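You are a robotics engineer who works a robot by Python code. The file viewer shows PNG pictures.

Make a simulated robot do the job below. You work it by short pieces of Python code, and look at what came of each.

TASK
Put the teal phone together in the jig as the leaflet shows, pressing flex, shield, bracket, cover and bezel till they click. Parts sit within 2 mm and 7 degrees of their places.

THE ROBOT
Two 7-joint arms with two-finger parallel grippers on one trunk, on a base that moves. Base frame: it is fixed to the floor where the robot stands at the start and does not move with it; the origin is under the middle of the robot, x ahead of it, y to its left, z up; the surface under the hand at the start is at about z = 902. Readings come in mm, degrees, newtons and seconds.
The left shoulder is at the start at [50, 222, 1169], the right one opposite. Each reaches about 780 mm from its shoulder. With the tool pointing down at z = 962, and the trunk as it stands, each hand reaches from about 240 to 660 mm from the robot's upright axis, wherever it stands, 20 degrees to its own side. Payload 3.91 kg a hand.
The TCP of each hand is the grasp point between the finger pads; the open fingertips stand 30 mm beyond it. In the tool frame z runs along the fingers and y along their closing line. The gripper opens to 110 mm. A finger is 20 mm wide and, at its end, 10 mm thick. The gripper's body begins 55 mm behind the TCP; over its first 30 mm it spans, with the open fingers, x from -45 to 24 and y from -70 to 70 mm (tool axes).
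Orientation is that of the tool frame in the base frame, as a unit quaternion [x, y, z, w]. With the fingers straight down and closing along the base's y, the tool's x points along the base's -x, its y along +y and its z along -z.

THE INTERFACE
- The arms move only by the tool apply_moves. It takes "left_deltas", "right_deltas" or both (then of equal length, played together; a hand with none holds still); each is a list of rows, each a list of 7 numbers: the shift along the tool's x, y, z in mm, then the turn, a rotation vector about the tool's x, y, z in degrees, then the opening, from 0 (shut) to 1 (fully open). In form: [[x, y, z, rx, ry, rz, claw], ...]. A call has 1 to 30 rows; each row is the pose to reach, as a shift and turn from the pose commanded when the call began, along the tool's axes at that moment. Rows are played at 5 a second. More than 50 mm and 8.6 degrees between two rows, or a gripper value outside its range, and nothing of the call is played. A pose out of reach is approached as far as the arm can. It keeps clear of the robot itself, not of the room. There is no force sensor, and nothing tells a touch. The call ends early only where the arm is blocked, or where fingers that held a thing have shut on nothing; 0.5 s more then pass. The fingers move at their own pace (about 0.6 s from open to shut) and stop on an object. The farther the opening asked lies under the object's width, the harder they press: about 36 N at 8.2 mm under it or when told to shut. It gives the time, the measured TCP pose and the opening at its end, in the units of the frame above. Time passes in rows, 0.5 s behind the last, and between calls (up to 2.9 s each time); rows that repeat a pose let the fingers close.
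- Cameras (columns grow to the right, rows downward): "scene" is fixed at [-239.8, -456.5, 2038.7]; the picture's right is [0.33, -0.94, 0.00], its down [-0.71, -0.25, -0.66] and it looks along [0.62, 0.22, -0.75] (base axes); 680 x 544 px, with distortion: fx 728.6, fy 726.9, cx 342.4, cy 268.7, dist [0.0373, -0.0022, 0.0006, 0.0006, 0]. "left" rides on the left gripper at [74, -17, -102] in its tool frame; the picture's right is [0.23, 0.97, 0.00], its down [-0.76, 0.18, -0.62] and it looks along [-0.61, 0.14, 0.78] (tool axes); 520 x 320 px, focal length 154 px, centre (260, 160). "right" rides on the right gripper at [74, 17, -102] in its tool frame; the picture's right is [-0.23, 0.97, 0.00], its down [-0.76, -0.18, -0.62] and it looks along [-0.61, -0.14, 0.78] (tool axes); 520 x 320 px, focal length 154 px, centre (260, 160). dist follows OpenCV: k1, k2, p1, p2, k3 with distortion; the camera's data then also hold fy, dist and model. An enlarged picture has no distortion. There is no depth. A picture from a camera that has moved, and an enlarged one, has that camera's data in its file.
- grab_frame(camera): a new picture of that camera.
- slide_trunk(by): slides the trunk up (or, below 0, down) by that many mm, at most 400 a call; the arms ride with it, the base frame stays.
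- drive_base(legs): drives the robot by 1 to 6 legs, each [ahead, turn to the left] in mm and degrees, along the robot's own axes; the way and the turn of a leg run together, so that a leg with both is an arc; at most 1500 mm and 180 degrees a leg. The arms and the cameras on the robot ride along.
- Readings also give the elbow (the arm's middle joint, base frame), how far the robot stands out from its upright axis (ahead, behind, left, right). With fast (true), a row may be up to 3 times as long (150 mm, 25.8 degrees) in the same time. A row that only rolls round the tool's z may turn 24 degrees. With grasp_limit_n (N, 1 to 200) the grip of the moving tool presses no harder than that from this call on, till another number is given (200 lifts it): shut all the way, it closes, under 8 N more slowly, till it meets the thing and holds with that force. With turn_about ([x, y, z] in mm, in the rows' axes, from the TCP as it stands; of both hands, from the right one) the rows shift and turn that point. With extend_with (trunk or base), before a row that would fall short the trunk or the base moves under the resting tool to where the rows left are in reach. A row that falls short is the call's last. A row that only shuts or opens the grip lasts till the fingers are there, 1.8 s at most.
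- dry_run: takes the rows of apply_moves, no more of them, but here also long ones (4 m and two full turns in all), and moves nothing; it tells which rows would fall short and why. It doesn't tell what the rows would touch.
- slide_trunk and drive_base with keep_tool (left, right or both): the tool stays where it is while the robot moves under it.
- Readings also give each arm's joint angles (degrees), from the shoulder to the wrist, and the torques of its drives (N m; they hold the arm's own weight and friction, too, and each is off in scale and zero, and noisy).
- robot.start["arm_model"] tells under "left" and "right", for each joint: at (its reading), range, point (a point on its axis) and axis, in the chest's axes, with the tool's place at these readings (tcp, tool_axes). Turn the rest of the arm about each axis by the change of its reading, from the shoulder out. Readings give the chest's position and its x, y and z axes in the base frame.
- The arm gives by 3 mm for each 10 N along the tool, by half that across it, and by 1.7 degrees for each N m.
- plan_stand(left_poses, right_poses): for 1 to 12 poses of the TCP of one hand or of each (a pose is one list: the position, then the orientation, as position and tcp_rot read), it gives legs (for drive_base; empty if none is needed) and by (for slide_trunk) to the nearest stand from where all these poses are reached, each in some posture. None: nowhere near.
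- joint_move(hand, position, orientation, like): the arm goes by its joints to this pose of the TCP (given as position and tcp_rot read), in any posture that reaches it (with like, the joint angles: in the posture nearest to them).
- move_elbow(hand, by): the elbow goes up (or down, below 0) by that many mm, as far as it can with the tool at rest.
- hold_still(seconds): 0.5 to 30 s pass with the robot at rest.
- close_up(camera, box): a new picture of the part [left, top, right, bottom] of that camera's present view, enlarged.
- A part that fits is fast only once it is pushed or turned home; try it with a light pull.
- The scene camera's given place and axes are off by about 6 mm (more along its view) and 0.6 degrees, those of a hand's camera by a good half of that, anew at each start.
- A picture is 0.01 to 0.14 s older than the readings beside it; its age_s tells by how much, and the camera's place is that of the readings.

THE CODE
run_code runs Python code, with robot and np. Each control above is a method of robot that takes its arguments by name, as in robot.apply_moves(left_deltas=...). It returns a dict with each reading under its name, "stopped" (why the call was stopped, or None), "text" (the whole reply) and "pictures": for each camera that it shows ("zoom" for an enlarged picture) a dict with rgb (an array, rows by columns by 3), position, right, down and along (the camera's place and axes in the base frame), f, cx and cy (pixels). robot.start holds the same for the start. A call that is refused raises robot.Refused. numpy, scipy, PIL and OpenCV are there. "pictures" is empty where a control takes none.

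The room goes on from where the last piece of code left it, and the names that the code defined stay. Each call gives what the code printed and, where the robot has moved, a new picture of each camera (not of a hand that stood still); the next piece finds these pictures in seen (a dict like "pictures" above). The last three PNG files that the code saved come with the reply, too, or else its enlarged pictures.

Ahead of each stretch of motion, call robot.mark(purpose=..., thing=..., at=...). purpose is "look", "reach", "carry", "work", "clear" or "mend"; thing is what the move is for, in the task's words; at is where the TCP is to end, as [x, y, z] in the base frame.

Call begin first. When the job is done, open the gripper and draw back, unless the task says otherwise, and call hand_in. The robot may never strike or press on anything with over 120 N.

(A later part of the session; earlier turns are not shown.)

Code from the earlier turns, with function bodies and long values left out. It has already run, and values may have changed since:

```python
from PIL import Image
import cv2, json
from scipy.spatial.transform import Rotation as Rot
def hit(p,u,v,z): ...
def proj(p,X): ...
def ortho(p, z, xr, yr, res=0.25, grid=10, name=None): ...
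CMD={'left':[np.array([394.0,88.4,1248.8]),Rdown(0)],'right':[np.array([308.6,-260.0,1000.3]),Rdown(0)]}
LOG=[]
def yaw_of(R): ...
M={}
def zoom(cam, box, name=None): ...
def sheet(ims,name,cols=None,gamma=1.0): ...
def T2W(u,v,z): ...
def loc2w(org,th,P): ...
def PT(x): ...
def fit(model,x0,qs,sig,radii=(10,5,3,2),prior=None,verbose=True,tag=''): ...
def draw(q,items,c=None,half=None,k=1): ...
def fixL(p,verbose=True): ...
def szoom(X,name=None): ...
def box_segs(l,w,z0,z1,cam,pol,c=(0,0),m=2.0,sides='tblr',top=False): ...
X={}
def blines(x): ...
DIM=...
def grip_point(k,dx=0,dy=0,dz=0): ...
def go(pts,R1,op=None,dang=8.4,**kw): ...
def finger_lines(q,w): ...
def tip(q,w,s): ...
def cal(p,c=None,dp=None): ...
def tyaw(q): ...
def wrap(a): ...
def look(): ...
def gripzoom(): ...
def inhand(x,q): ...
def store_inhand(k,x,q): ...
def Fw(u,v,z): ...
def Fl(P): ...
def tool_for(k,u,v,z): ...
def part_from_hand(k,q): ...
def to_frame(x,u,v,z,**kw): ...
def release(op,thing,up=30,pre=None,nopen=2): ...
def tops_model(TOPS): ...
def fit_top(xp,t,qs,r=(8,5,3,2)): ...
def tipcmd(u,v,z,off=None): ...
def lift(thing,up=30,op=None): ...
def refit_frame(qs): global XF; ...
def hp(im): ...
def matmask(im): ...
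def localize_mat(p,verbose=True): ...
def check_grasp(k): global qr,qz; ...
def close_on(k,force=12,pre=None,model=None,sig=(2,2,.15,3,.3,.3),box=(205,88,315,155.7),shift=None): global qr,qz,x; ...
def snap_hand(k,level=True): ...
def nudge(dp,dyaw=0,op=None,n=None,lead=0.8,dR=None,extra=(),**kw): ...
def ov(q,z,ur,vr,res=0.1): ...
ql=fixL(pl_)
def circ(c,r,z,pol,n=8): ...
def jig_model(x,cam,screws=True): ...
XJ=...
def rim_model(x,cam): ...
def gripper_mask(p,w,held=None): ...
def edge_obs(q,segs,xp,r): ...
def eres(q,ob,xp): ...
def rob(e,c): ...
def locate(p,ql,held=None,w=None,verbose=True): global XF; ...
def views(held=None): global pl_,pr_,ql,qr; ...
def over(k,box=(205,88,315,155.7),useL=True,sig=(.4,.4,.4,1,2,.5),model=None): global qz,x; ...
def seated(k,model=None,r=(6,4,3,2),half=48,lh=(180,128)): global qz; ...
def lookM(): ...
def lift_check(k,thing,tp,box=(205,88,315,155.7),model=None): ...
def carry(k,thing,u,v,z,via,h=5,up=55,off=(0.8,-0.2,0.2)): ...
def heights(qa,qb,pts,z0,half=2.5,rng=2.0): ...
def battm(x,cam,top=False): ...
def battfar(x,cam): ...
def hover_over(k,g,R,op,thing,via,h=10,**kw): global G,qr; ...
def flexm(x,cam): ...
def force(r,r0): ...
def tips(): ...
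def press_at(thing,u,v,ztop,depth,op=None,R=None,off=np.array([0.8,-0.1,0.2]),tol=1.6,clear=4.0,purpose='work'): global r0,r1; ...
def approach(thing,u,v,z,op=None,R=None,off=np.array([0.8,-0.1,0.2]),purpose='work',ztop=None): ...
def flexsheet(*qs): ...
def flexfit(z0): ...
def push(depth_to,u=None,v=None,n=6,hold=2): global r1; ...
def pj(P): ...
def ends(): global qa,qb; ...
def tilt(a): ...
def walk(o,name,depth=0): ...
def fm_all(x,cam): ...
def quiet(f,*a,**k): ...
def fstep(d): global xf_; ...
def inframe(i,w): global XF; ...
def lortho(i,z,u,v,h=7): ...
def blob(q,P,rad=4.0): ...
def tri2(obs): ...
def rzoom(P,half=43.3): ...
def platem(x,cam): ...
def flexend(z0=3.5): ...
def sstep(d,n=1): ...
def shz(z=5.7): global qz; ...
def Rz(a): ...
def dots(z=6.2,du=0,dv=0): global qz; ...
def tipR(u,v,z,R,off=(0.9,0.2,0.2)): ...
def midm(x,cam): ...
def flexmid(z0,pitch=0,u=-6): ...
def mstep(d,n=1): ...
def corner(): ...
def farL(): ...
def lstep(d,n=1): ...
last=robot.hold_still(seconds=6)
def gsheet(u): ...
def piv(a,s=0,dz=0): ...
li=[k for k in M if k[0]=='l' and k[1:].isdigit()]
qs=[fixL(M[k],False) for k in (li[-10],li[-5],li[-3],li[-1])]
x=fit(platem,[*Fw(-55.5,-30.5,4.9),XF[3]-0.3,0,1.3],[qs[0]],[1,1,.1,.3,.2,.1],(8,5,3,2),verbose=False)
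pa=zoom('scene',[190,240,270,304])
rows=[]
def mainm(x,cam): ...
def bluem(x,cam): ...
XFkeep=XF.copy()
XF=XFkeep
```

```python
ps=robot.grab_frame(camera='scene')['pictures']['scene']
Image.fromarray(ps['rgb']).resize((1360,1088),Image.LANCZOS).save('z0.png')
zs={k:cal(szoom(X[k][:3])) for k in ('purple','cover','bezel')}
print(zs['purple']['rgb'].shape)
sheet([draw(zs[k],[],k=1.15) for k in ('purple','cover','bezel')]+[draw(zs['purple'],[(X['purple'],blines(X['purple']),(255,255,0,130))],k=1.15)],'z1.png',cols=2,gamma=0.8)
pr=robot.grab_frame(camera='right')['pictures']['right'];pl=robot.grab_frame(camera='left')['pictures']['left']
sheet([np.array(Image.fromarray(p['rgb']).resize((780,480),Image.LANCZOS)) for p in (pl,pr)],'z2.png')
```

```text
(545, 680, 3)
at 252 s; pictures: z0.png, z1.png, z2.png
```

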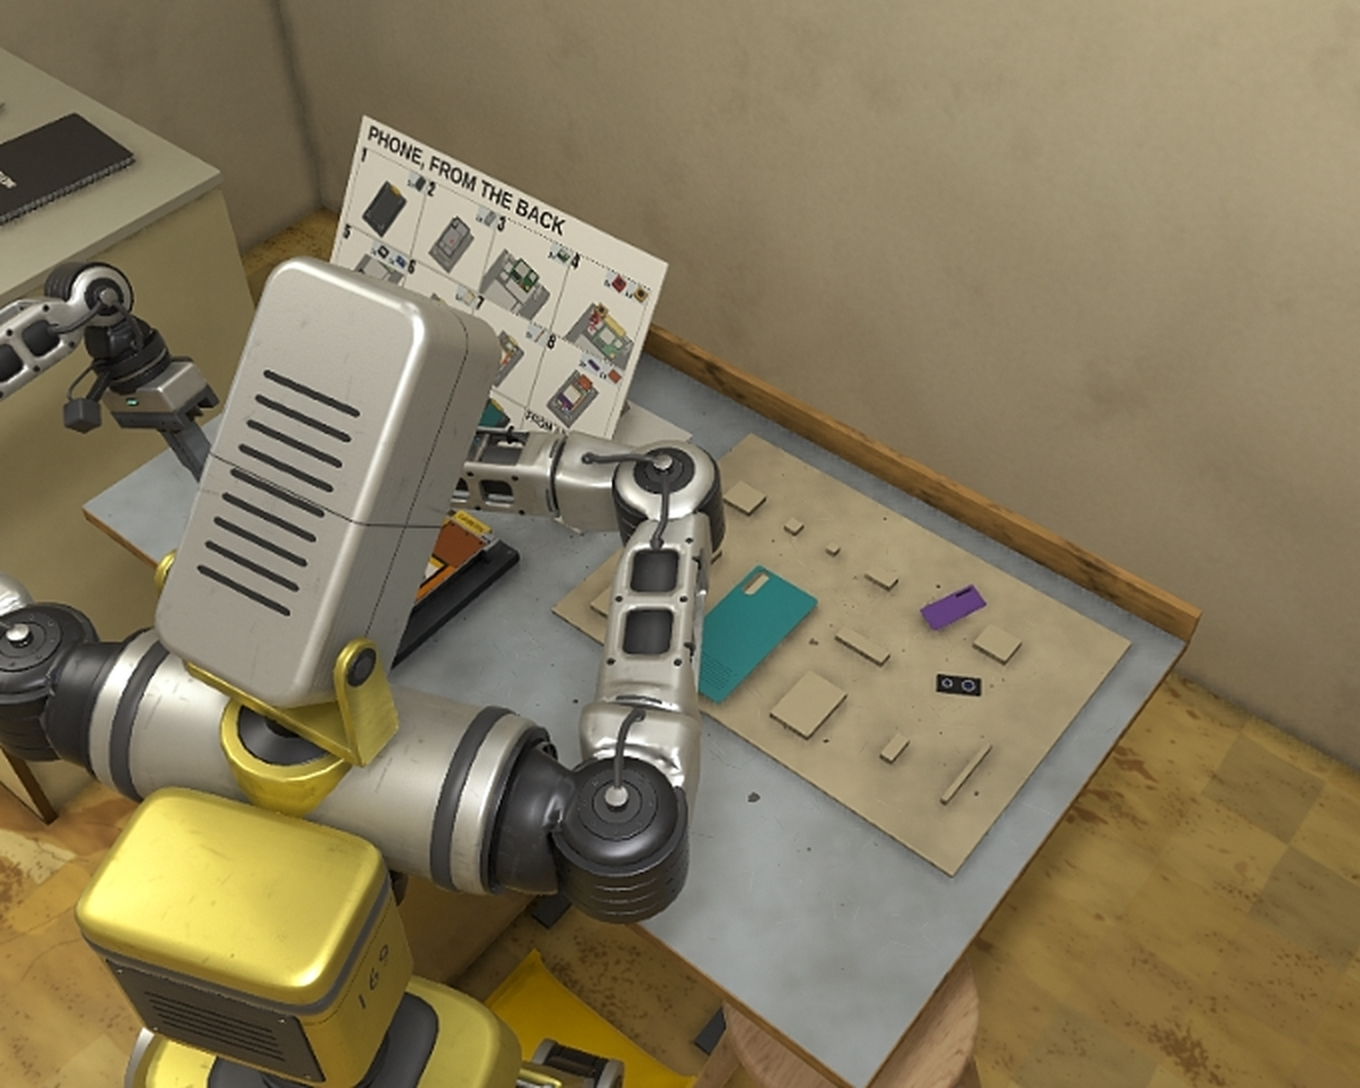

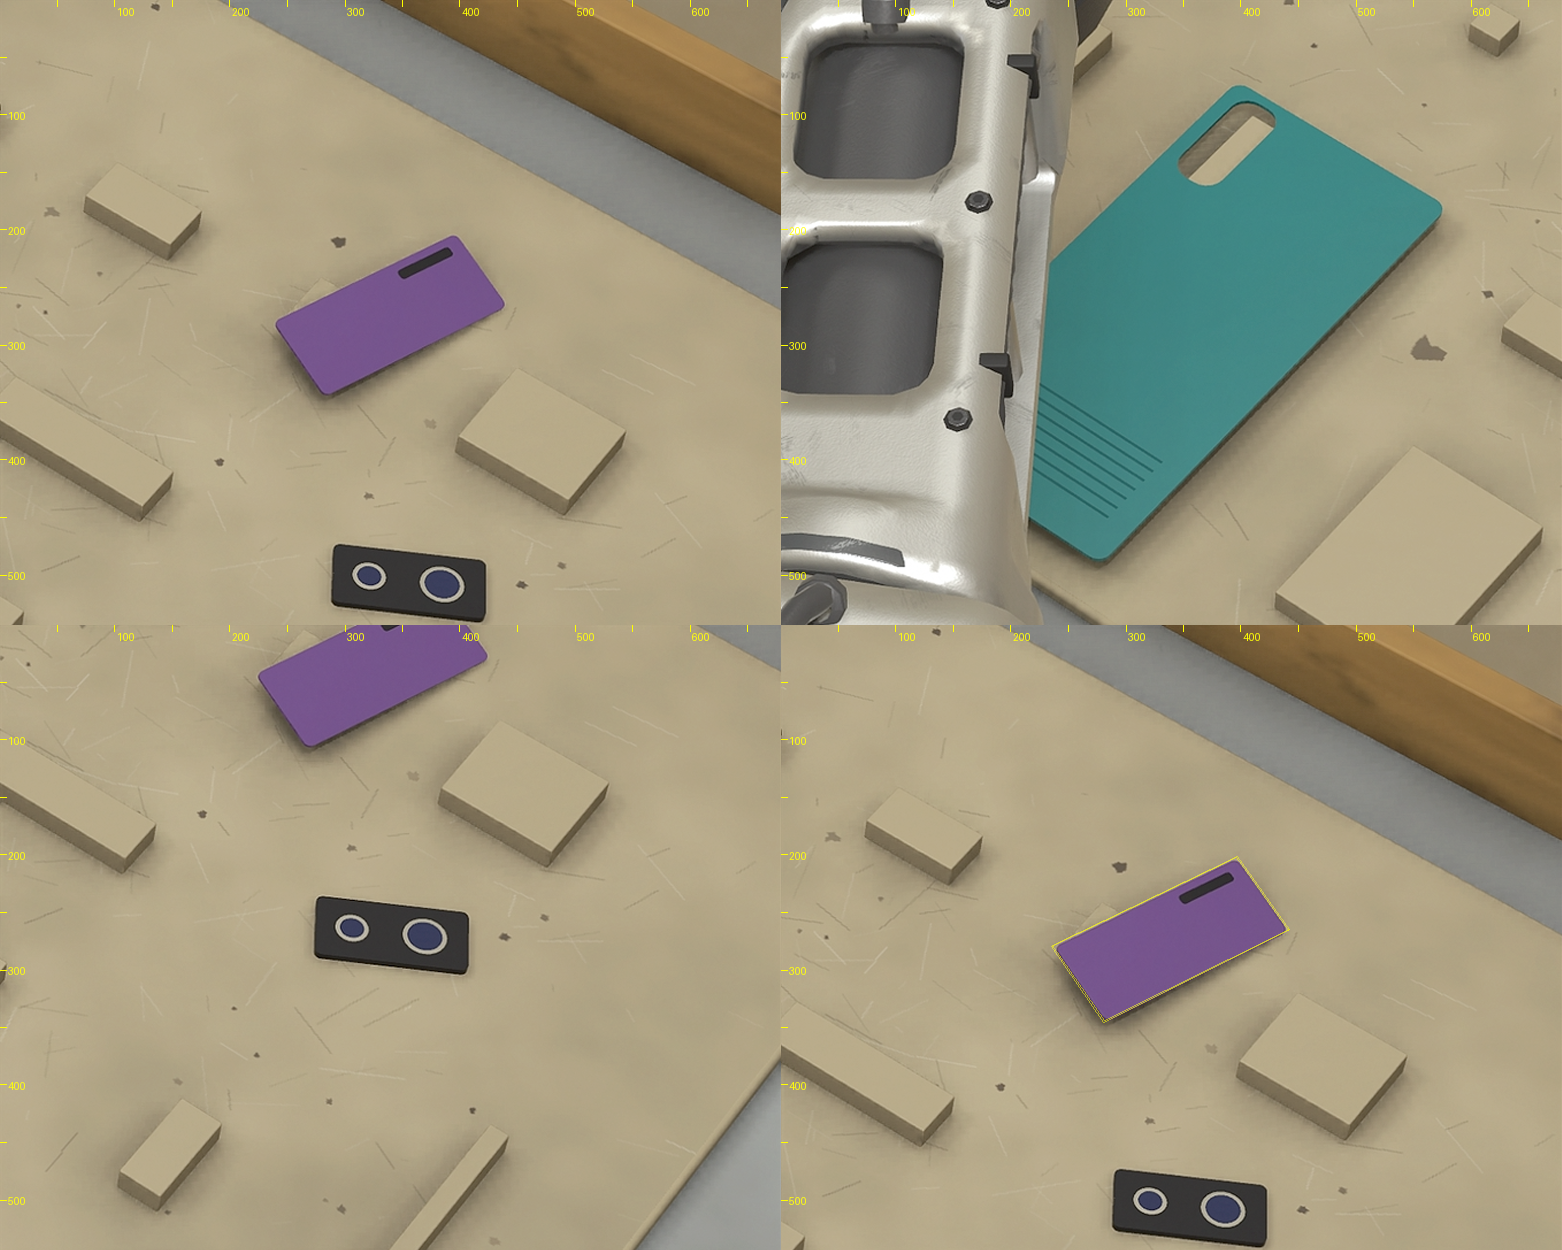

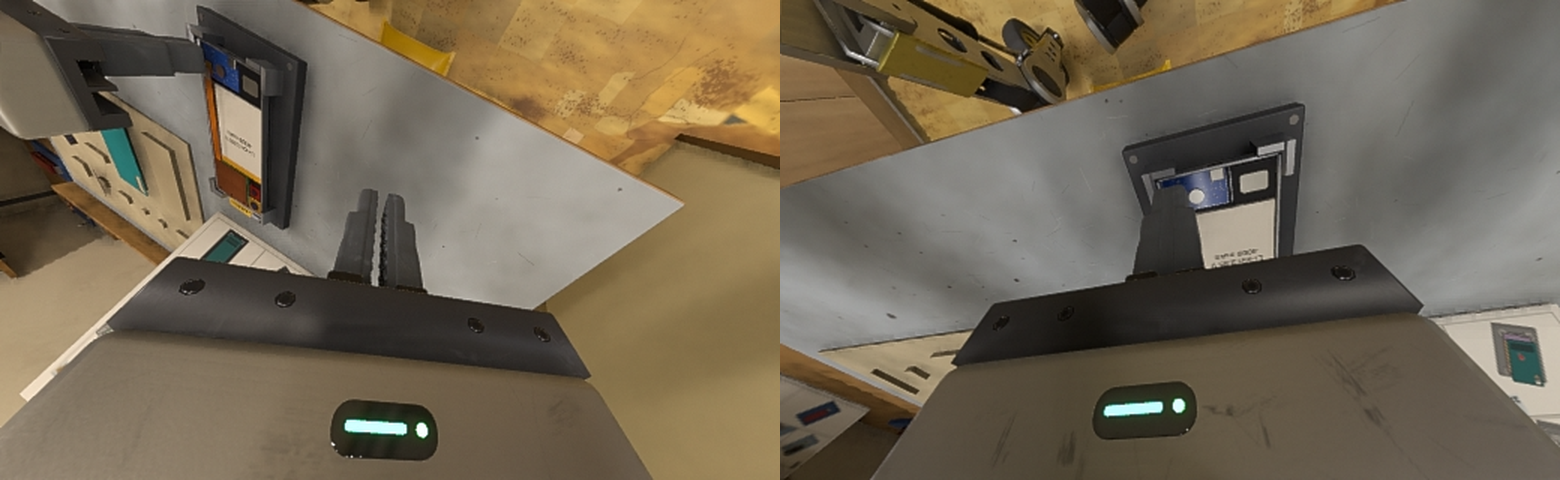

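```python
print(len(LOG)); print(list(LOG[-1][3].keys()))
for i,(h,p,R,r) in enumerate(LOG):
    if i<len(LOG)-100: continue
    t=Fl(p+np.array([0.8,0,0.2])+R.apply([0,0,30]))
    print(i,h[0],'t%.0f'%r.get('time',r.get('clock',0)) if isinstance(r.get('time',r.get('clock',0)),(int,float)) else '',np.round(t,1),'yaw%.0f'%yaw_of(R),'w%.1f'%r['right_gripper_width'])
```

```text
153
['stopped', 'text', 'clock', 'left_position', 'left_tcp_rot', 'left_gripper_width', 'left_joint angles', 'left_joint torques', 'left_elbow', 'right_position', 'right_tcp_rot', 'right_gripper_width', 'right_joint angles', 'right_joint torques', 'right_elbow', "right joints allow a turn about the tool's z of", 'trunk travel left (down, up)', 'robot x, y, heading', 'stands out', 'chest position', 'chest axes', 'stopped in row 5 (right hand)']
53 r t116 [ 158.8 -552.6  -12.6] yaw-19 w21.7
54 r t117 [ 158.8 -552.4  -13.2] yaw-19 w6.9
55 r t118 [ 158.8 -552.4    2.8] yaw-19 w6.9
56 r t122 [ -7.4 -31.2   9.7] yaw-19 w6.9
57 r t123 [ -7.3 -30.3   7.1] yaw-19 w6.9
58 r t123 [ -7.9 -29.9   7. ] yaw-19 w6.9
59 r t125 [ -7.9 -29.9  23. ] yaw-19 w15.7
60 r t126 [ -6.1 -42.3   7.7] yaw-19 w15.7
61 r t127 [ -6.1 -42.8  -1.9] yaw-19 w15.6
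62 r t128 [ -6.1 -42.8  30.1] yaw-19 w16.0
63 r t130 [ 42.8 -42.7   7.8] yaw-19 w16.0
64 r t131 [ 43.  -42.5  -3.7] yaw-19 w15.3
65 r t133 [ -5.7 -42.7   9.5] yaw-19 w16.1
66 r t135 [ -5.9 -42.7  -7.5] yaw-19 w15.3
67 r t136 [ -5.9 -42.7  11.5] yaw-19 w15.7
68 r t138 [ -5.9 -42.5 -13.3] yaw-19 w15.2
69 r t139 [ -5.9 -42.5  11.7] yaw-19 w16.0
70 r t143 [ -5.  -25.2   8.6] yaw72 w109.0
71 r t143 [ -5.6 -25.1   6.6] yaw72 w109.0
72 r t144 [ -5.4 -24.6   4.6] yaw72 w109.0
73 r t145 [ -5.4 -24.8   4. ] yaw72 w107.5
74 r t146 [ -5.4 -24.8  26. ] yaw72 w107.5
75 r t148 [ -5.4 -25.    6.5] yaw71 w107.5
76 r t148 [ -5.9 -25.3   5.1] yaw71 w107.5
77 r t149 [ -5.8 -26.2   4. ] yaw71 w107.5
78 r t150 [ -5.8 -24.1   7.6] yaw71 w107.1
79 r t151 [ -5.7 -26.1   4.7] yaw71 w107.1
80 r t152 [ -4.8 -25.7   4.3] yaw71 w107.1
81 r t153 [ -4.8 -24.7   9.3] yaw71 w110.0
82 r t154 [ -5.4 -23.9   7.7] yaw71 w93.1
83 r t156 [ -5.4 -23.9  -4.3] yaw71 w93.1
84 r t157 [ -5.4 -23.9  12.7] yaw71 w93.1
85 r t159 [ -5.2 -24.2 -18.3] yaw71 w93.1
86 r t161 [ -5.2 -24.2  11.7] yaw71 w93.1
87 r t162 [ -5.7 -25.3   7.4] yaw71 w110.1
88 r t163 [ -6.1 -25.    4. ] yaw71 w110.1
89 r t164 [ -5.8 -25.    4. ] yaw71 w107.6
90 r t165 [ -5.8 -25.    8. ] yaw71 w107.6
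91 r t167 [ -5.3 -25.5   7. ] yaw71 w107.6
92 r t168 [ -5.2 -25.5   2. ] yaw71 w107.6
93 r t169 [ -5.2 -24.7   9.5] yaw71 w110.2
94 r t172 [ -5.5 -24.2   7.2] yaw71 w91.5
95 r t172 [ -5.9 -24.2   5.2] yaw71 w91.4
96 r t172 [ -5.9 -24.2   3.7] yaw71 w91.4
97 r t173 [ -5.9 -24.2   2.2] yaw71 w91.4
98 r t173 [ -5.6 -24.2   4.2] yaw71 w91.4
99 r t174 [ -5.3 -24.2   6.2] yaw71 w91.4
100 r t174 [ -5.  -24.2   8.2] yaw71 w91.5
101 r t176 [ -4.9 -24.   -7.8] yaw71 w91.4
102 r t177 [ -4.9 -24.   11.2] yaw71 w91.5
103 r t179 [ -5.8 -24.9  -6.8] yaw71 w96.0
104 r t182 [ -5.8 -24.9  10.2] yaw71 w96.0
105 r t186 [ -6.2 -42.    8.5] yaw-19 w12.7
106 r t187 [ -5.2 -41.3   3.7] yaw-19 w12.7
107 r t189 [ -5.2 -41.3 -23.3] yaw-19 w11.0
108 r t191 [ -5.2 -41.3  10.7] yaw-19 w12.4
109 r t194 [ 234.7 -377.2   -5. ] yaw4 w52.2
110 r t195 [ 235.4 -377.6  -14.6] yaw4 w52.2
111 r t196 [ 235.4 -377.6  -14.1] yaw4 w43.4
112 r t197 [ 235.4 -377.6    1.9] yaw4 w43.4
113 r t201 [57.   1.9 10.1] yaw71 w43.4
114 r t202 [56.6  2.   6.3] yaw71 w43.4
115 r t203 [56.6  2.  20.3] yaw71 w52.3
116 r t205 [ 57.1 -10.7   7.6] yaw71 w24.5
117 r t206 [ 57.1 -10.7   6. ] yaw71 w0.0
118 r t207 [ 57.1 -10.7   4.4] yaw71 w0.0
119 r t208 [ 56.9 -11.    6. ] yaw66 w0.0
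120 r t210 [ 56.8 -11.1   8.5] yaw71 w54.4
121 r t211 [ 56.6 -11.4   6.4] yaw71 w50.2
122 r t212 [ 56.6 -11.4   6.4] yaw71 w43.5
123 r t213 [ 56.1 -11.3   6.6] yaw71 w43.5
124 r t214 [ 56.1 -11.3  14.6] yaw71 w50.7
125 r t216 [ 56.1 -11.3  10.1] yaw71 w0.0
126 r t216 [ 56.1 -11.3   5.8] yaw71 w0.0
127 r t217 [ 56.1 -11.3   4.5] yaw71 w0.0
128 r t217 [ 56.1 -11.3   3.2] yaw71 w0.0
129 r t218 [ 56.1 -11.3   1.9] yaw71 w0.0
130 r t218 [ 56.1 -11.3   0.4] yaw71 w0.0
131 r t218 [ 56.1 -11.3  -2.6] yaw71 w0.0
132 r t220 [ 56.1 -11.3  12.4] yaw71 w0.0
133 r t222 [-61.8 -24.1   9. ] yaw71 w0.0
134 r t223 [-62.1 -24.4   5.5] yaw71 w0.0
135 r t224 [-62.1 -24.4   3.5] yaw71 w0.0
136 r t224 [-62.1 -24.4   0.5] yaw71 w0.0
137 r t225 [-62.1 -24.4  -3.5] yaw71 w0.0
138 r t228 [-65.4 -24.7  10.3] yaw71 w0.0
139 r t230 [ 64.2 -22.2  34.3] yaw71 w70.2
140 r t231 [ 64.2 -22.2  15.3] yaw71 w70.2
141 r t232 [ 64.2 -23.    8.3] yaw71 w70.2
142 r t232 [ 64.2 -23.    7.1] yaw71 w70.2
143 r t240 [ -6.6 -21.7  10.8] yaw71 w0.0
144 r t241 [ -6.6 -21.7   8.2] yaw71 w0.0
145 r t242 [ -6.6 -21.7   7. ] yaw71 w0.0
146 r t242 [ -6.6 -21.7   0. ] yaw71 w0.0
147 r t244 [ -6.6 -21.7  13. ] yaw71 w0.0
148 r t248 [-48.6 -30.5   9.2] yaw-20 w13.2
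149 r t249 [-51.9 -30.4   5.8] yaw-20 w13.2
150 r t250 [-51.9 -30.4   5.8] yaw-20 w7.4
151 r t251 [-54.1 -30.4  11.3] yaw-20 w7.4
152 r t252 [-69.1 -30.4  12.2] yaw-20 w0.2
at 252 s; pictures: none, as the robot has not moved
```

```python
def tips_of(i):
    q=cal(M['r%d'%i]); return Fl(q['tp']+q['Rt']@[0,0,30]), np.degrees(np.arccos(-q['Rt'][2,2]))
for i in range(301,395,2):
    if 'r%d'%i in M:
        t,a=tips_of(i); print(i,np.round(t,1),'tilt %.1f'%a)
```

```text
301 [ 56.6 -11.    5.3] tilt 0.4
303 [ 56.6 -11.    5.3] tilt 0.4
305 [ 56.6 -11.    5.3] tilt 0.4
307 [ 56.6 -10.9   5.1] tilt 0.4
309 [ 56.6 -10.9   5.1] tilt 0.4
311 [ 56.4 -10.8  11.3] tilt 0.3
313 [ 56.4 -10.8  11.3] tilt 0.3
315 [-60.7 -23.5   8.1] tilt 3.0
317 [-60.7 -23.5   8.1] tilt 3.0
319 [-62.2 -24.6   4.7] tilt 3.0
321 [-62.2 -24.6   4.7] tilt 3.0
323 [-62.2 -24.5   4.6] tilt 3.0
325 [-62.2 -24.5   4.6] tilt 3.0
327 [-61.8 -24.2   4.1] tilt 3.0
329 [-61.8 -24.2   4.1] tilt 3.0
331 [-61.8 -24.2   4. ] tilt 3.1
333 [-61.8 -24.2   4. ] tilt 3.1
335 [-65.3 -25.2   9.5] tilt 3.0
337 [-65.3 -25.2   9.5] tilt 3.0
339 [ 64.1 -21.7  32.8] tilt 22.7
341 [ 64.1 -21.7  32.8] tilt 22.7
343 [ 63.9 -21.8  13.2] tilt 23.0
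345 [ 63.9 -21.8  13.2] tilt 23.0
347 [ 64.1 -23.3   8.1] tilt 23.0
349 [ 64.1 -23.3   8.1] tilt 23.0
351 [ 64.1 -23.8   7.5] tilt 23.1
353 [ 64.1 -23.8   7.5] tilt 23.1
355 [ 63.9 -24.    7.2] tilt 23.0
357 [ -6.4 -22.3  10.5] tilt 22.9
359 [ -6.4 -22.3  10.5] tilt 22.9
361 [ -6.5 -21.9   8.3] tilt 22.9
363 [ -6.5 -21.9   8.3] tilt 22.9
365 [ -6.4 -21.9   7.6] tilt 23.0
367 [ -6.4 -21.9   7.6] tilt 23.0
369 [ -6.2 -22.2   7.1] tilt 23.3
371 [ -6.2 -22.2   7.1] tilt 23.3
373 [ -6.8 -21.6  11.7] tilt 22.9
375 [ -6.8 -21.6  11.7] tilt 22.9
377 [-47.7 -30.7   9.2] tilt 0.3
379 [-47.7 -30.7   9.2] tilt 0.3
381 [-50.6 -30.4   5.6] tilt 0.3
383 [-50.6 -30.4   5.6] tilt 0.3
385 [-51.2 -30.4   5.7] tilt 0.2
387 [-53.2 -30.6   9.6] tilt 2.5
389 [-53.2 -30.6   9.6] tilt 2.5
391 [-67.2 -30.8  11.3] tilt 2.9
393 [-67.2 -30.8  11.3] tilt 2.9
at 252 s; pictures: none, as the robot has not moved
```

```python
L={i:fixL(M['l%d'%(i+1)],False) for i in (313,337,345,353,355,359,363,367,371,375,393)}
print(L[359]['rgb'].shape)
sheet([draw(L[i],[],Fw(10,-20,4),(130,330),1.5) for i in (353,359,371,375)],'z1.png',gamma=0.8)
for i in L:
    out=[]
    for v in (9.2,-10.8,-30.8):
        b=blob(L[i],Fw(74.5,v,5.2)); out.append(None if b is None else np.round(Fl(hit(L[i],*b,XF[2]+5.2))[:2],2))
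    print(i,out)
Rr={i:cal(M['r%d'%i]) for i in (353,359,371,375)}
sheet([draw(Rr[i],[],k=0.75) for i in Rr],'z2.png',cols=2,gamma=0.8)
```

```text
(960, 520, 3)
313 [array([74.46,  8.84]), None, None]
337 [array([74.48,  8.9 ]), array([ 74.52, -11.17]), array([ 74.6 , -31.26])]
345 [array([74.61,  8.87]), array([ 74.72, -11.15]), array([ 74.76, -31.27])]
353 [array([74.49,  8.91]), array([ 74.56, -11.06]), array([ 74.64, -31.18])]
355 [array([74.56,  8.8 ]), array([ 74.59, -11.14]), array([ 74.66, -31.26])]
359 [array([74.48,  8.84]), array([ 74.51, -11.19]), array([ 74.58, -31.24])]
363 [array([74.55,  8.79]), array([ 74.58, -11.28]), array([ 74.68, -31.34])]
367 [array([74.48,  8.81]), array([ 74.54, -11.27]), array([ 74.64, -31.33])]
371 [array([74.44,  9.  ]), array([ 74.47, -11.04]), array([ 74.52, -31.08])]
375 [array([74.43,  8.93]), array([ 74.49, -11.13]), array([ 74.56, -31.2 ])]
393 [array([74.5 ,  8.88]), array([ 74.54, -11.18]), array([ 74.64, -31.26])]
at 252 s; pictures: z1.png, z2.png
```

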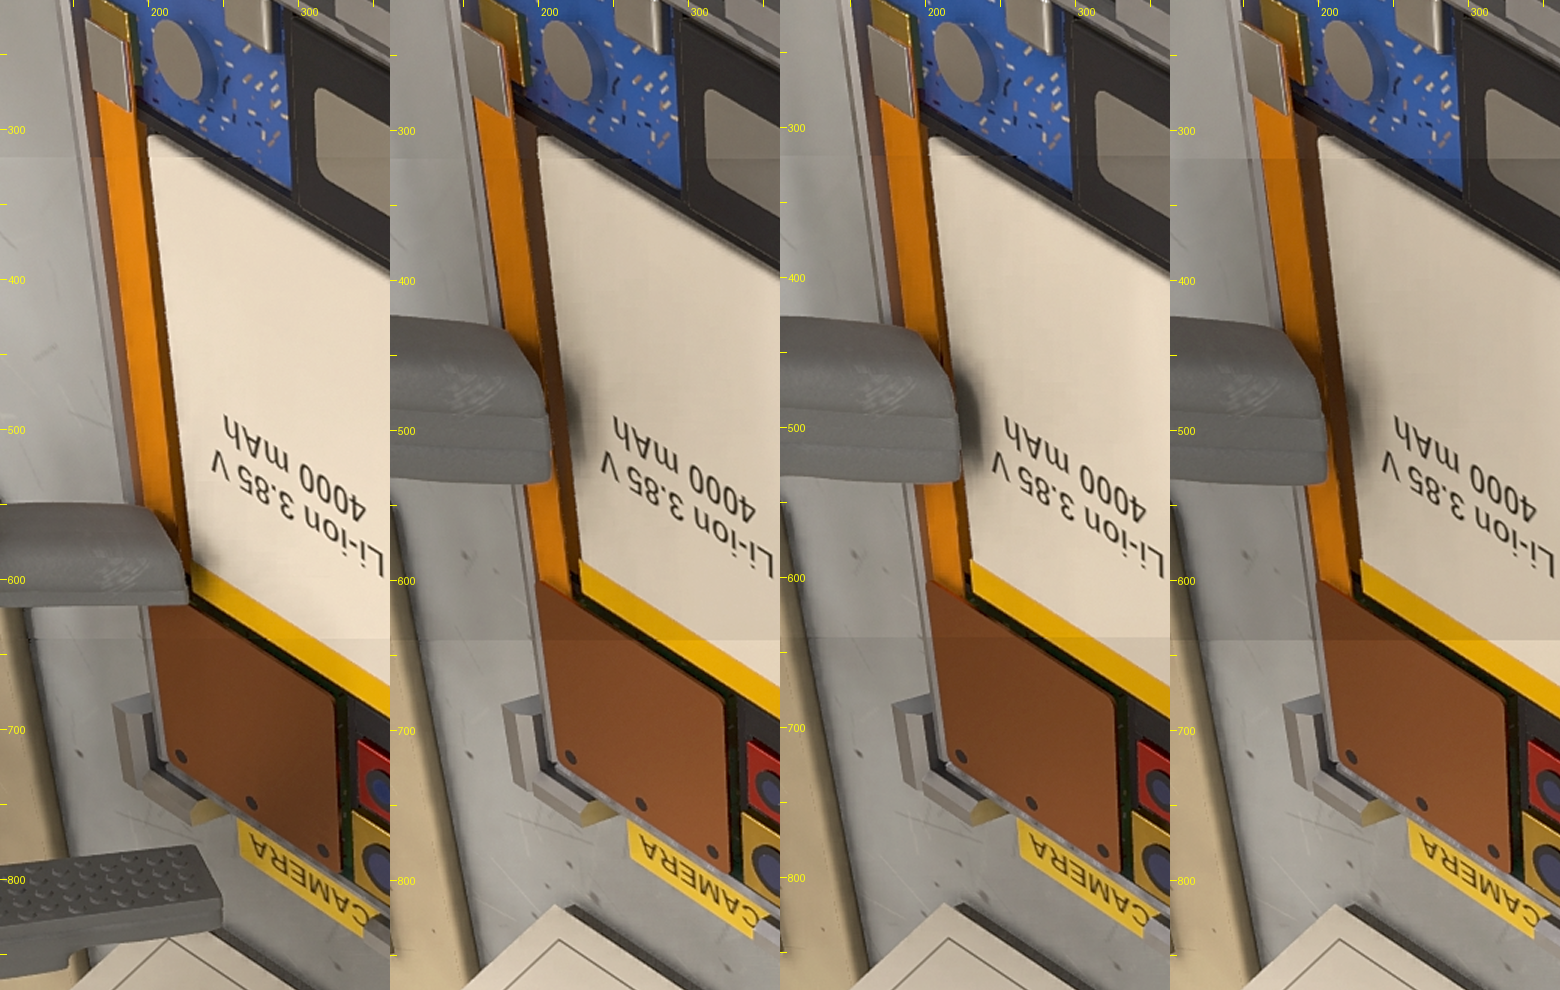

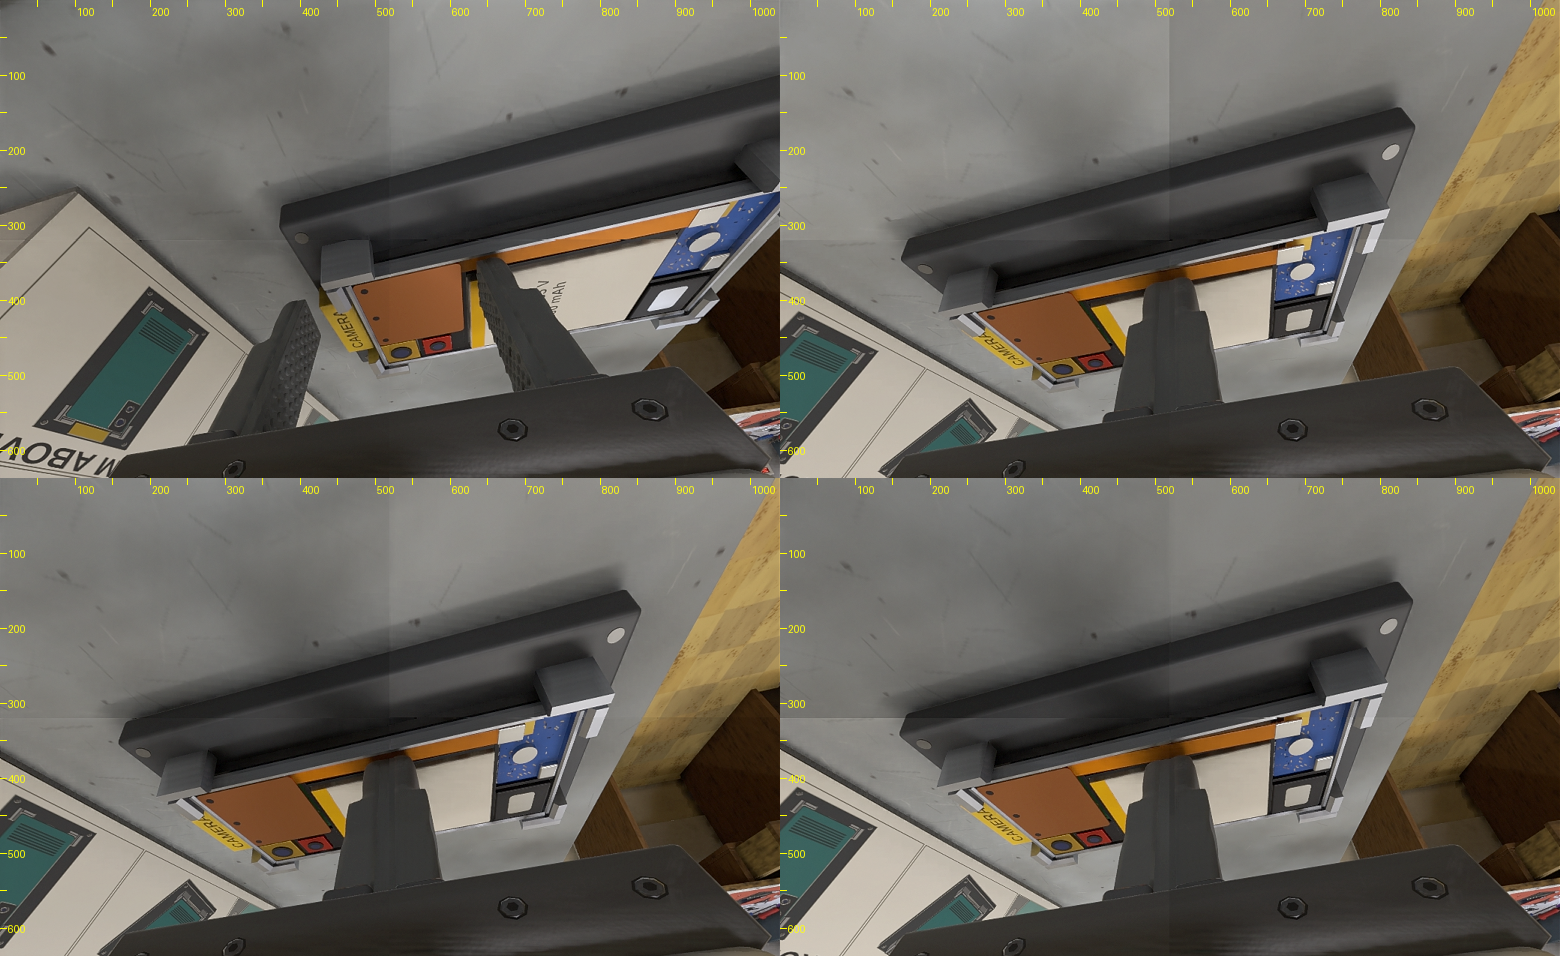

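```python
ks=sorted(int(k[1:]) for k in M if k[0]=='r' and k[1:].isdigit())
prev=None
for i in ks:
    if 135<=i<=300 and 'l%d'%(i+1) in M:
        t,a=tips_of(i)
        if prev is None or np.linalg.norm(t-prev)>0.05: print(i,np.round(t,1),'%.1f'%a,end=' | ')
        prev=t
```

```text
136 [ -5.3 -25.6   4.1] 0.1 | 138 [ -5.2 -23.5   7.5] 4.1 | 142 [ -5.9 -26.    4.6] 4.0 | 146 [ -5.4 -25.6   4.4] 4.0 | 150 [ -4.4 -25.4   8.3] 4.0 | 152 [ -4.9 -23.9   7.5] 4.0 | 154 [ -5.4 -23.8   4.3] 4.1 | 156 [ -5.7 -23.9  11.7] 4.0 | 158 [ -4.9 -23.3   3.9] 4.3 | 160 [ -5.  -24.6  10.6] 4.0 | 164 [ -5.2 -25.6   7.7] 4.0 | 166 [ -6.3 -25.1   4. ] 4.0 | 168 [ -6.1 -25.    3.7] 4.0 | 170 [ -6.2 -25.    6.8] 4.0 | 174 [ -5.6 -25.5   6.9] 4.0 | 178 [ -5.4 -25.6   3.4] 4.0 | 182 [ -4.9 -24.9   7.8] 3.9 | 184 [ -4.5 -24.4   6.5] 3.9 | 186 [ -5.  -24.4   5.2] 3.9 | 190 [ -5.8 -24.3   4.9] 3.9 | 194 [ -5.9 -24.3   4.7] 4.0 | 198 [ -5.9 -24.3   4.7] 4.0 | 202 [ -5.2 -24.5   4.8] 3.9 | 206 [ -4.7 -24.5   6.9] 3.9 | 210 [ -4.7 -23.3   4. ] 2.5 | 214 [ -4.8 -23.8   9.9] 2.1 | 218 [ -5.5 -24.9   3.9] 2.1 | 222 [ -5.5 -25.1   9.9] 2.1 | 226 [ -6.3 -42.    8. ] 0.1 | 230 [ -4.9 -41.6   3.6] 0.1 | 234 [ -4.6 -40.6   2.2] 1.4 | 238 [ -5.1 -41.3   9.6] 0.2 | 245 [57.6  1.6  9.9] 0.1 | 247 [56.8  1.6  6.3] 0.1 | 249 [56.5  2.  19.1] 0.1 | 251 [ 56.8 -10.8   6.7] 0.2 | 255 [ 57.4 -10.3   6.4] 0.2 | 259 [ 57.3 -10.4   6.1] 0.3 | 263 [ 56.8 -10.9   6. ] 0.3 | 267 [ 56.7 -10.2   7.4] 0.3 | 271 [ 56.8 -10.9   5.8] 0.3 | 275 [ 57.1 -11.3   5.6] 0.3 | 279 [ 56.1 -11.3   5.6] 0.3 | 283 [ 56.6 -11.   10.1] 0.3 | 287 [ 56.6 -11.    6.4] 0.3 | 291 [ 56.6 -11.    6.1] 0.3 | 295 [ 56.6 -11.1   5.4] 0.3 | 299 [ 56.6 -11.    5.3] 0.4 |
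at 252 s; pictures: none, as the robot has not moved
```

```python
ids=(226,230,234,238,214,218,222,158)
L={i:fixL(M['l%d'%(i+1)],False) for i in ids}
sheet([draw(L[i],[],Fw(50,-12,2),(95,130),2.05) for i in ids],'z1.png',cols=4,gamma=0.7)
sheet([draw(L[i],[],Fw(-55,-22,2),(65,75),3) for i in ids],'z2.png',cols=4,gamma=0.7)
def track(qa,qb,P,h=(14,18)):
    g0=cv2.cvtColor(qa['rgb'],cv2.COLOR_RGB2GRAY).astype(np.float32); g1=cv2.cvtColor(qb['rgb'],cv2.COLOR_RGB2GRAY).astype(np.float32)
    u=proj(qa,P); a=cv2.getRectSubPix(g0,(2*h[0]+1,2*h[1]+1),tuple(map(float,u))); b=cv2.getRectSubPix(g1,(2*h[0]+17,2*h[1]+17),tuple(map(float,u)))
    m=cv2.matchTemplate(b,a,cv2.TM_CCOEFF_NORMED); j,i=np.unravel_index(m.argmax(),m.shape)
    if not(0<i<16 and 0<j<16): return np.array([np.nan,np.nan])
    return np.array([i-8+0.5*(m[j,i-1]-m[j,i+1])/(m[j,i-1]-2*m[j,i]+m[j,i+1]),j-8+0.5*(m[j-1,i]-m[j+1,i])/(m[j-1,i]-2*m[j,i]+m[j+1,i])])
print('px per mm z',proj(L[226],Fw(70,-10,3))-proj(L[226],Fw(70,-10,2)))
for a,b in ((226,230),(226,234),(226,238),(214,218),(214,222)):
    print(a,b,'main far',track(L[a],L[b],Fw(70,-10,2)),'main near',track(L[a],L[b],Fw(44,-5,2)),'batt',track(L[a],L[b],Fw(-5,0,4.5)),'cam',track(L[a],L[b],Fw(69,26,4.5)),'blue',track(L[a],L[b],Fw(-62,-12,2)))
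```

```text
px per mm z [-2.89  1.01]
226 230 main far [-1.86  2.87] main near [0.24 2.  ] batt [0.43 0.01] cam [ 0.34 -0.14] blue [0.31 0.1 ]
226 234 main far [nan nan] main near [nan nan] batt [-2.36  2.23] cam [nan nan] blue [nan nan]
226 238 main far [2.96 1.22] main near [3.71 2.09] batt [ 2.65 -0.58] cam [ 2.2  -1.15] blue [ 3.17 -0.38]
214 218 main far [1.22 4.87] main near [4.18 4.73] batt [5.6  5.88] cam [4.15 3.85] blue [nan nan]
214 222 main far [1.03 0.42] main near [1.68 1.17] batt [2.07 1.3 ] cam [1.43 0.66] blue [3.05 1.99]
at 252 s; pictures: z1.png, z2.png
```

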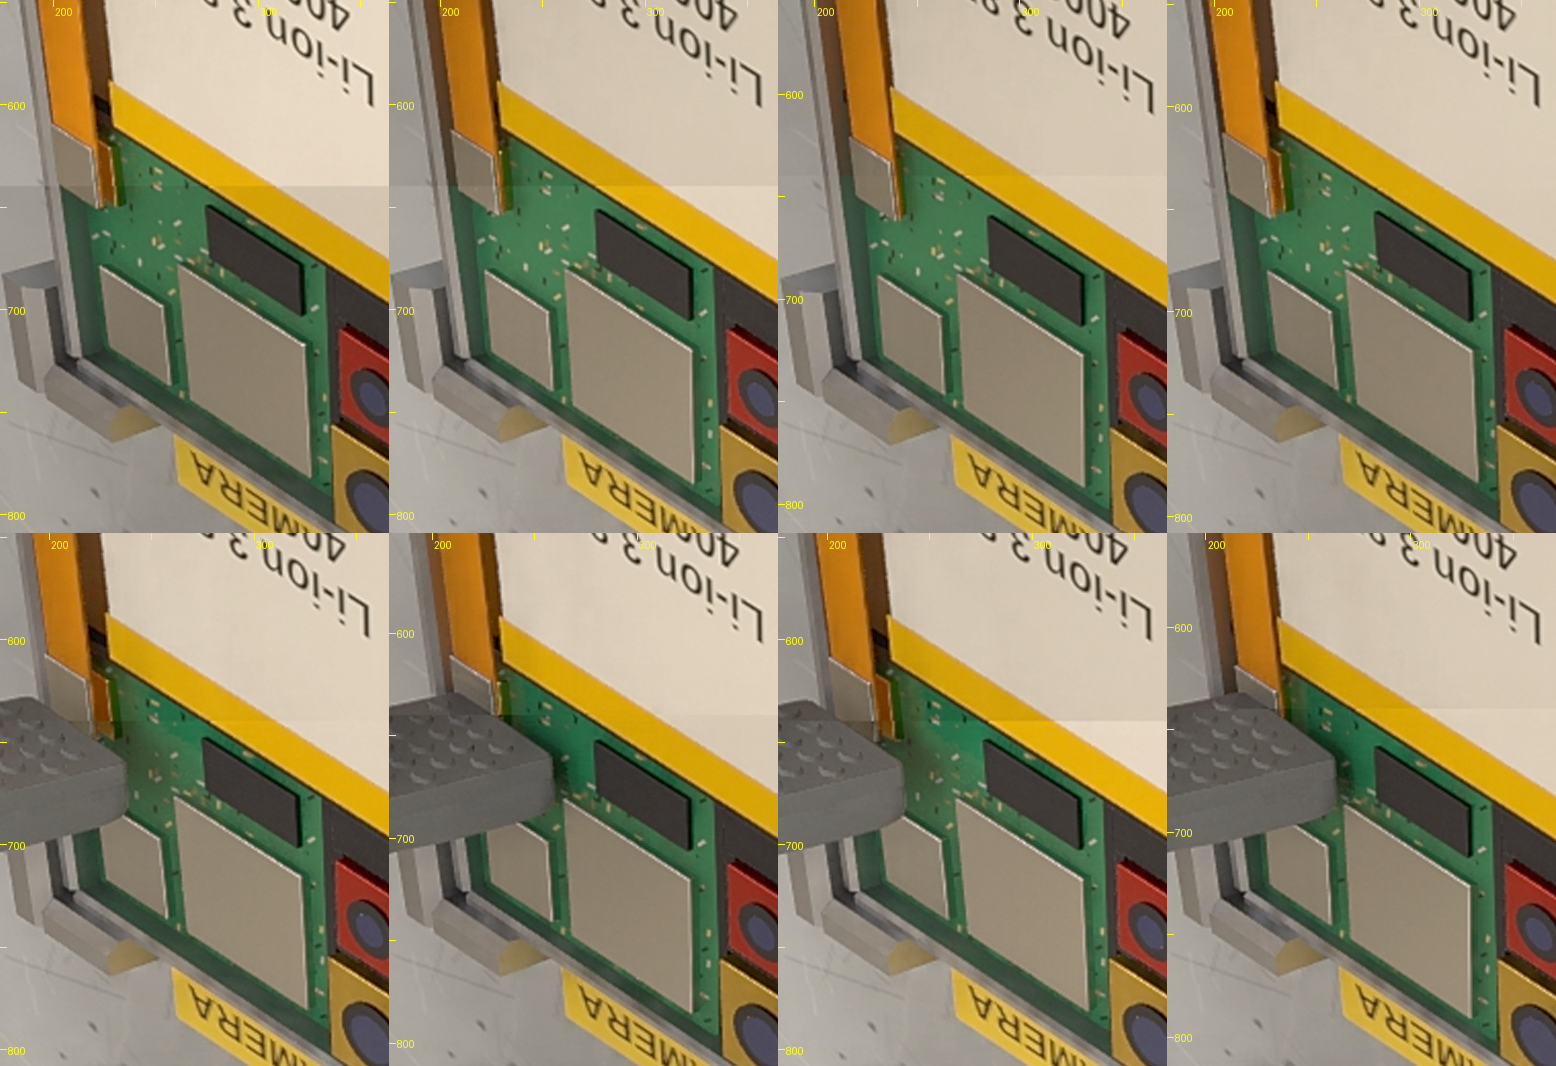

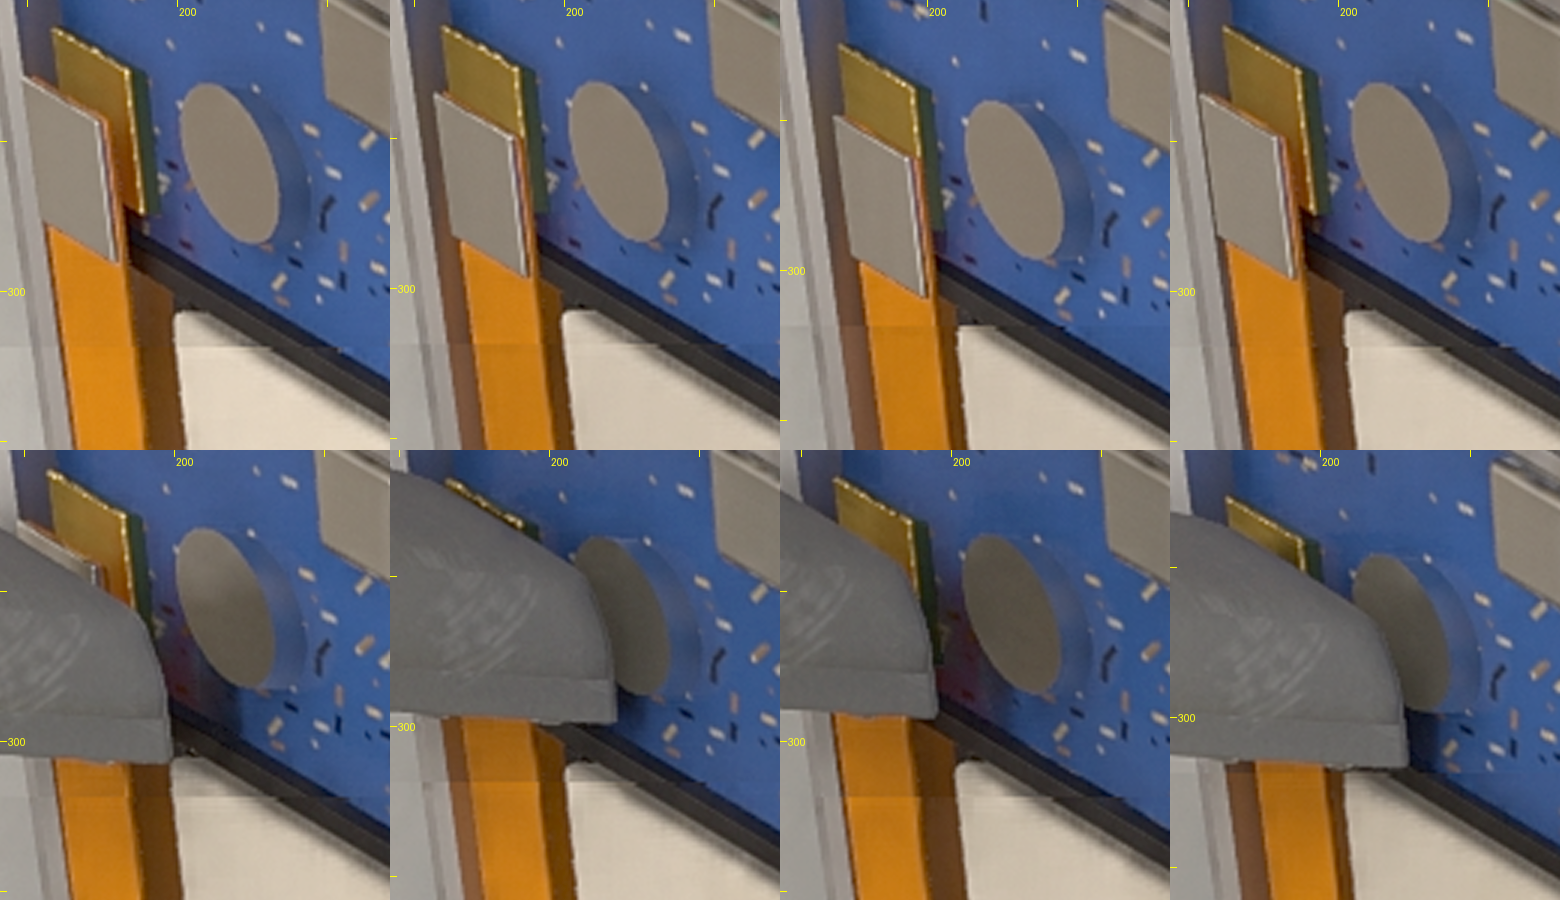

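```python
def track(qa,qb,P,h=(10,12),s=14):
    g0=cv2.cvtColor(qa['rgb'],cv2.COLOR_RGB2GRAY).astype(np.float32); g1=cv2.cvtColor(qb['rgb'],cv2.COLOR_RGB2GRAY).astype(np.float32)
    u=proj(qa,P); u2=proj(qb,P); a=cv2.getRectSubPix(g0,(2*h[0]+1,2*h[1]+1),tuple(map(float,u))); b=cv2.getRectSubPix(g1,(2*h[0]+2*s+1,2*h[1]+2*s+1),tuple(map(float,u2)))
    m=cv2.matchTemplate(b,a,cv2.TM_CCOEFF_NORMED); j,i=np.unravel_index(m.argmax(),m.shape)
    if not(0<i<2*s and 0<j<2*s) or m.max()<0.75: return np.array([np.nan,np.nan])
    return np.array([i-s+0.5*(m[j,i-1]-m[j,i+1])/(m[j,i-1]-2*m[j,i]+m[j,i+1]),j-s+0.5*(m[j-1,i]-m[j+1,i])/(m[j-1,i]-2*m[j,i]+m[j+1,i])])
ims=[ov(L[i],2.6,(25,85),(-42,20),0.1) for i in (226,230,234,238)]
sheet([np.array(i) for i in ims],'z1.png',cols=2,gamma=0.7)
for i in ks:
    if 70<=i<=137 and 'l%d'%(i+1) in M:
        t,a=tips_of(i); print(i,np.round(t,1),'%.1f'%a,end=' | ')
```

```text
70 [-55.8 -15.5  37.1] 0.1 | 75 [-9.2  7.   9.1] 0.4 | 77 [-9.5  6.4  8.6] 0.4 | 79 [-9.7  5.2 36.7] 0.5 | 84 [ -7.7 -31.7   9.1] 0.2 | 86 [ -6.9 -31.3   6.8] 0.2 | 88 [ -7.3 -30.9   6.5] 0.2 | 90 [ -7.1 -30.   22.3] 0.1 | 92 [ -6.7 -42.2   8.1] 0.2 | 94 [ -5.9 -42.9   3.2] 0.1 | 96 [ -6.2 -42.3  29.7] 0.2 | 98 [ 42.2 -43.3   7.3] 0.2 | 100 [ 43.5 -41.9   3.1] 0.4 | 102 [ -5.4 -42.7   9. ] 0.2 | 104 [ -5.6 -42.2   2.7] 0.7 | 106 [ -5.  -43.3  10.8] 0.1 | 108 [ -5.2 -42.8   2.5] 0.9 | 110 [ -5.1 -42.7  11.1] 0.1 | 112 [ -4.4 -25.5   8.2] 0.1 | 114 [ -4.4 -25.5   8.2] 0.1 | 116 [ -5.5 -25.7   6.2] 0.1 | 118 [ -5.2 -24.7   4.7] 0.0 | 120 [ -4.6 -24.9   3.5] 0.3 | 122 [ -5.1 -25.4  24.7] 0.1 | 124 [ -5.1 -25.4  24.7] 0.1 | 126 [ -4.5 -25.1   5.5] 0.1 | 128 [ -4.5 -25.1   5.5] 0.1 | 130 [ -5.2 -24.4   5.2] 0.1 | 132 [ -5.2 -24.4   5.2] 0.1 | 134 [ -5.3 -25.6   4.1] 0.1 | 136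 [ -5.3 -25.6   4.1] 0.1 |
at 252 s; pictures: z1.png
```

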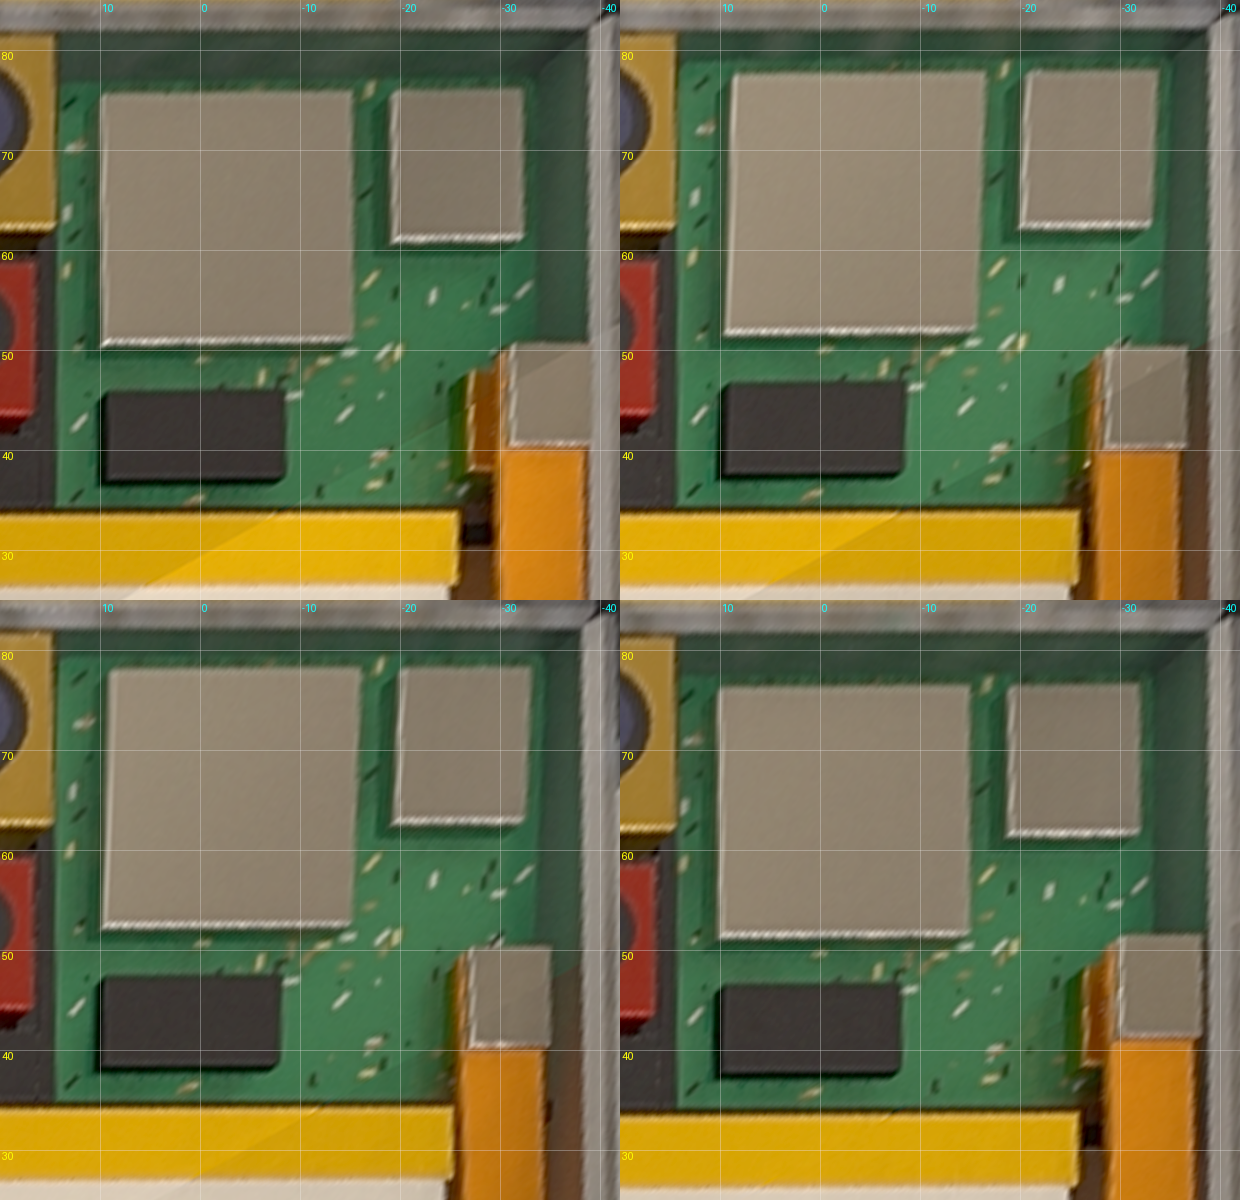

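```python
ids=(88,90,92,94,96,100,102,104,106)
for i in ids+(359,371,375,353,337,331,393): L[i]=fixL(M['l%d'%(i+1)],False)
sheet([np.array(ov(L[i],2.6,(25,85),(-42,10),0.1)) for i in (88,90,94,96,100,102)],'z1.png',cols=3,gamma=0.7)
sheet([np.array(ov(L[i],2.6,(-75,-35),(-42,-10),0.1)) for i in (88,90,94,96,100,102)],'z2.png',cols=3,gamma=0.7)
sheet([np.array(ov(L[i],2.6,(25,85),(-5,25),0.06)) for i in (359,371,375)],'z3.png',cols=3,gamma=0.5)
```

```text
at 252 s; pictures: z1.png, z2.png, z3.png
```

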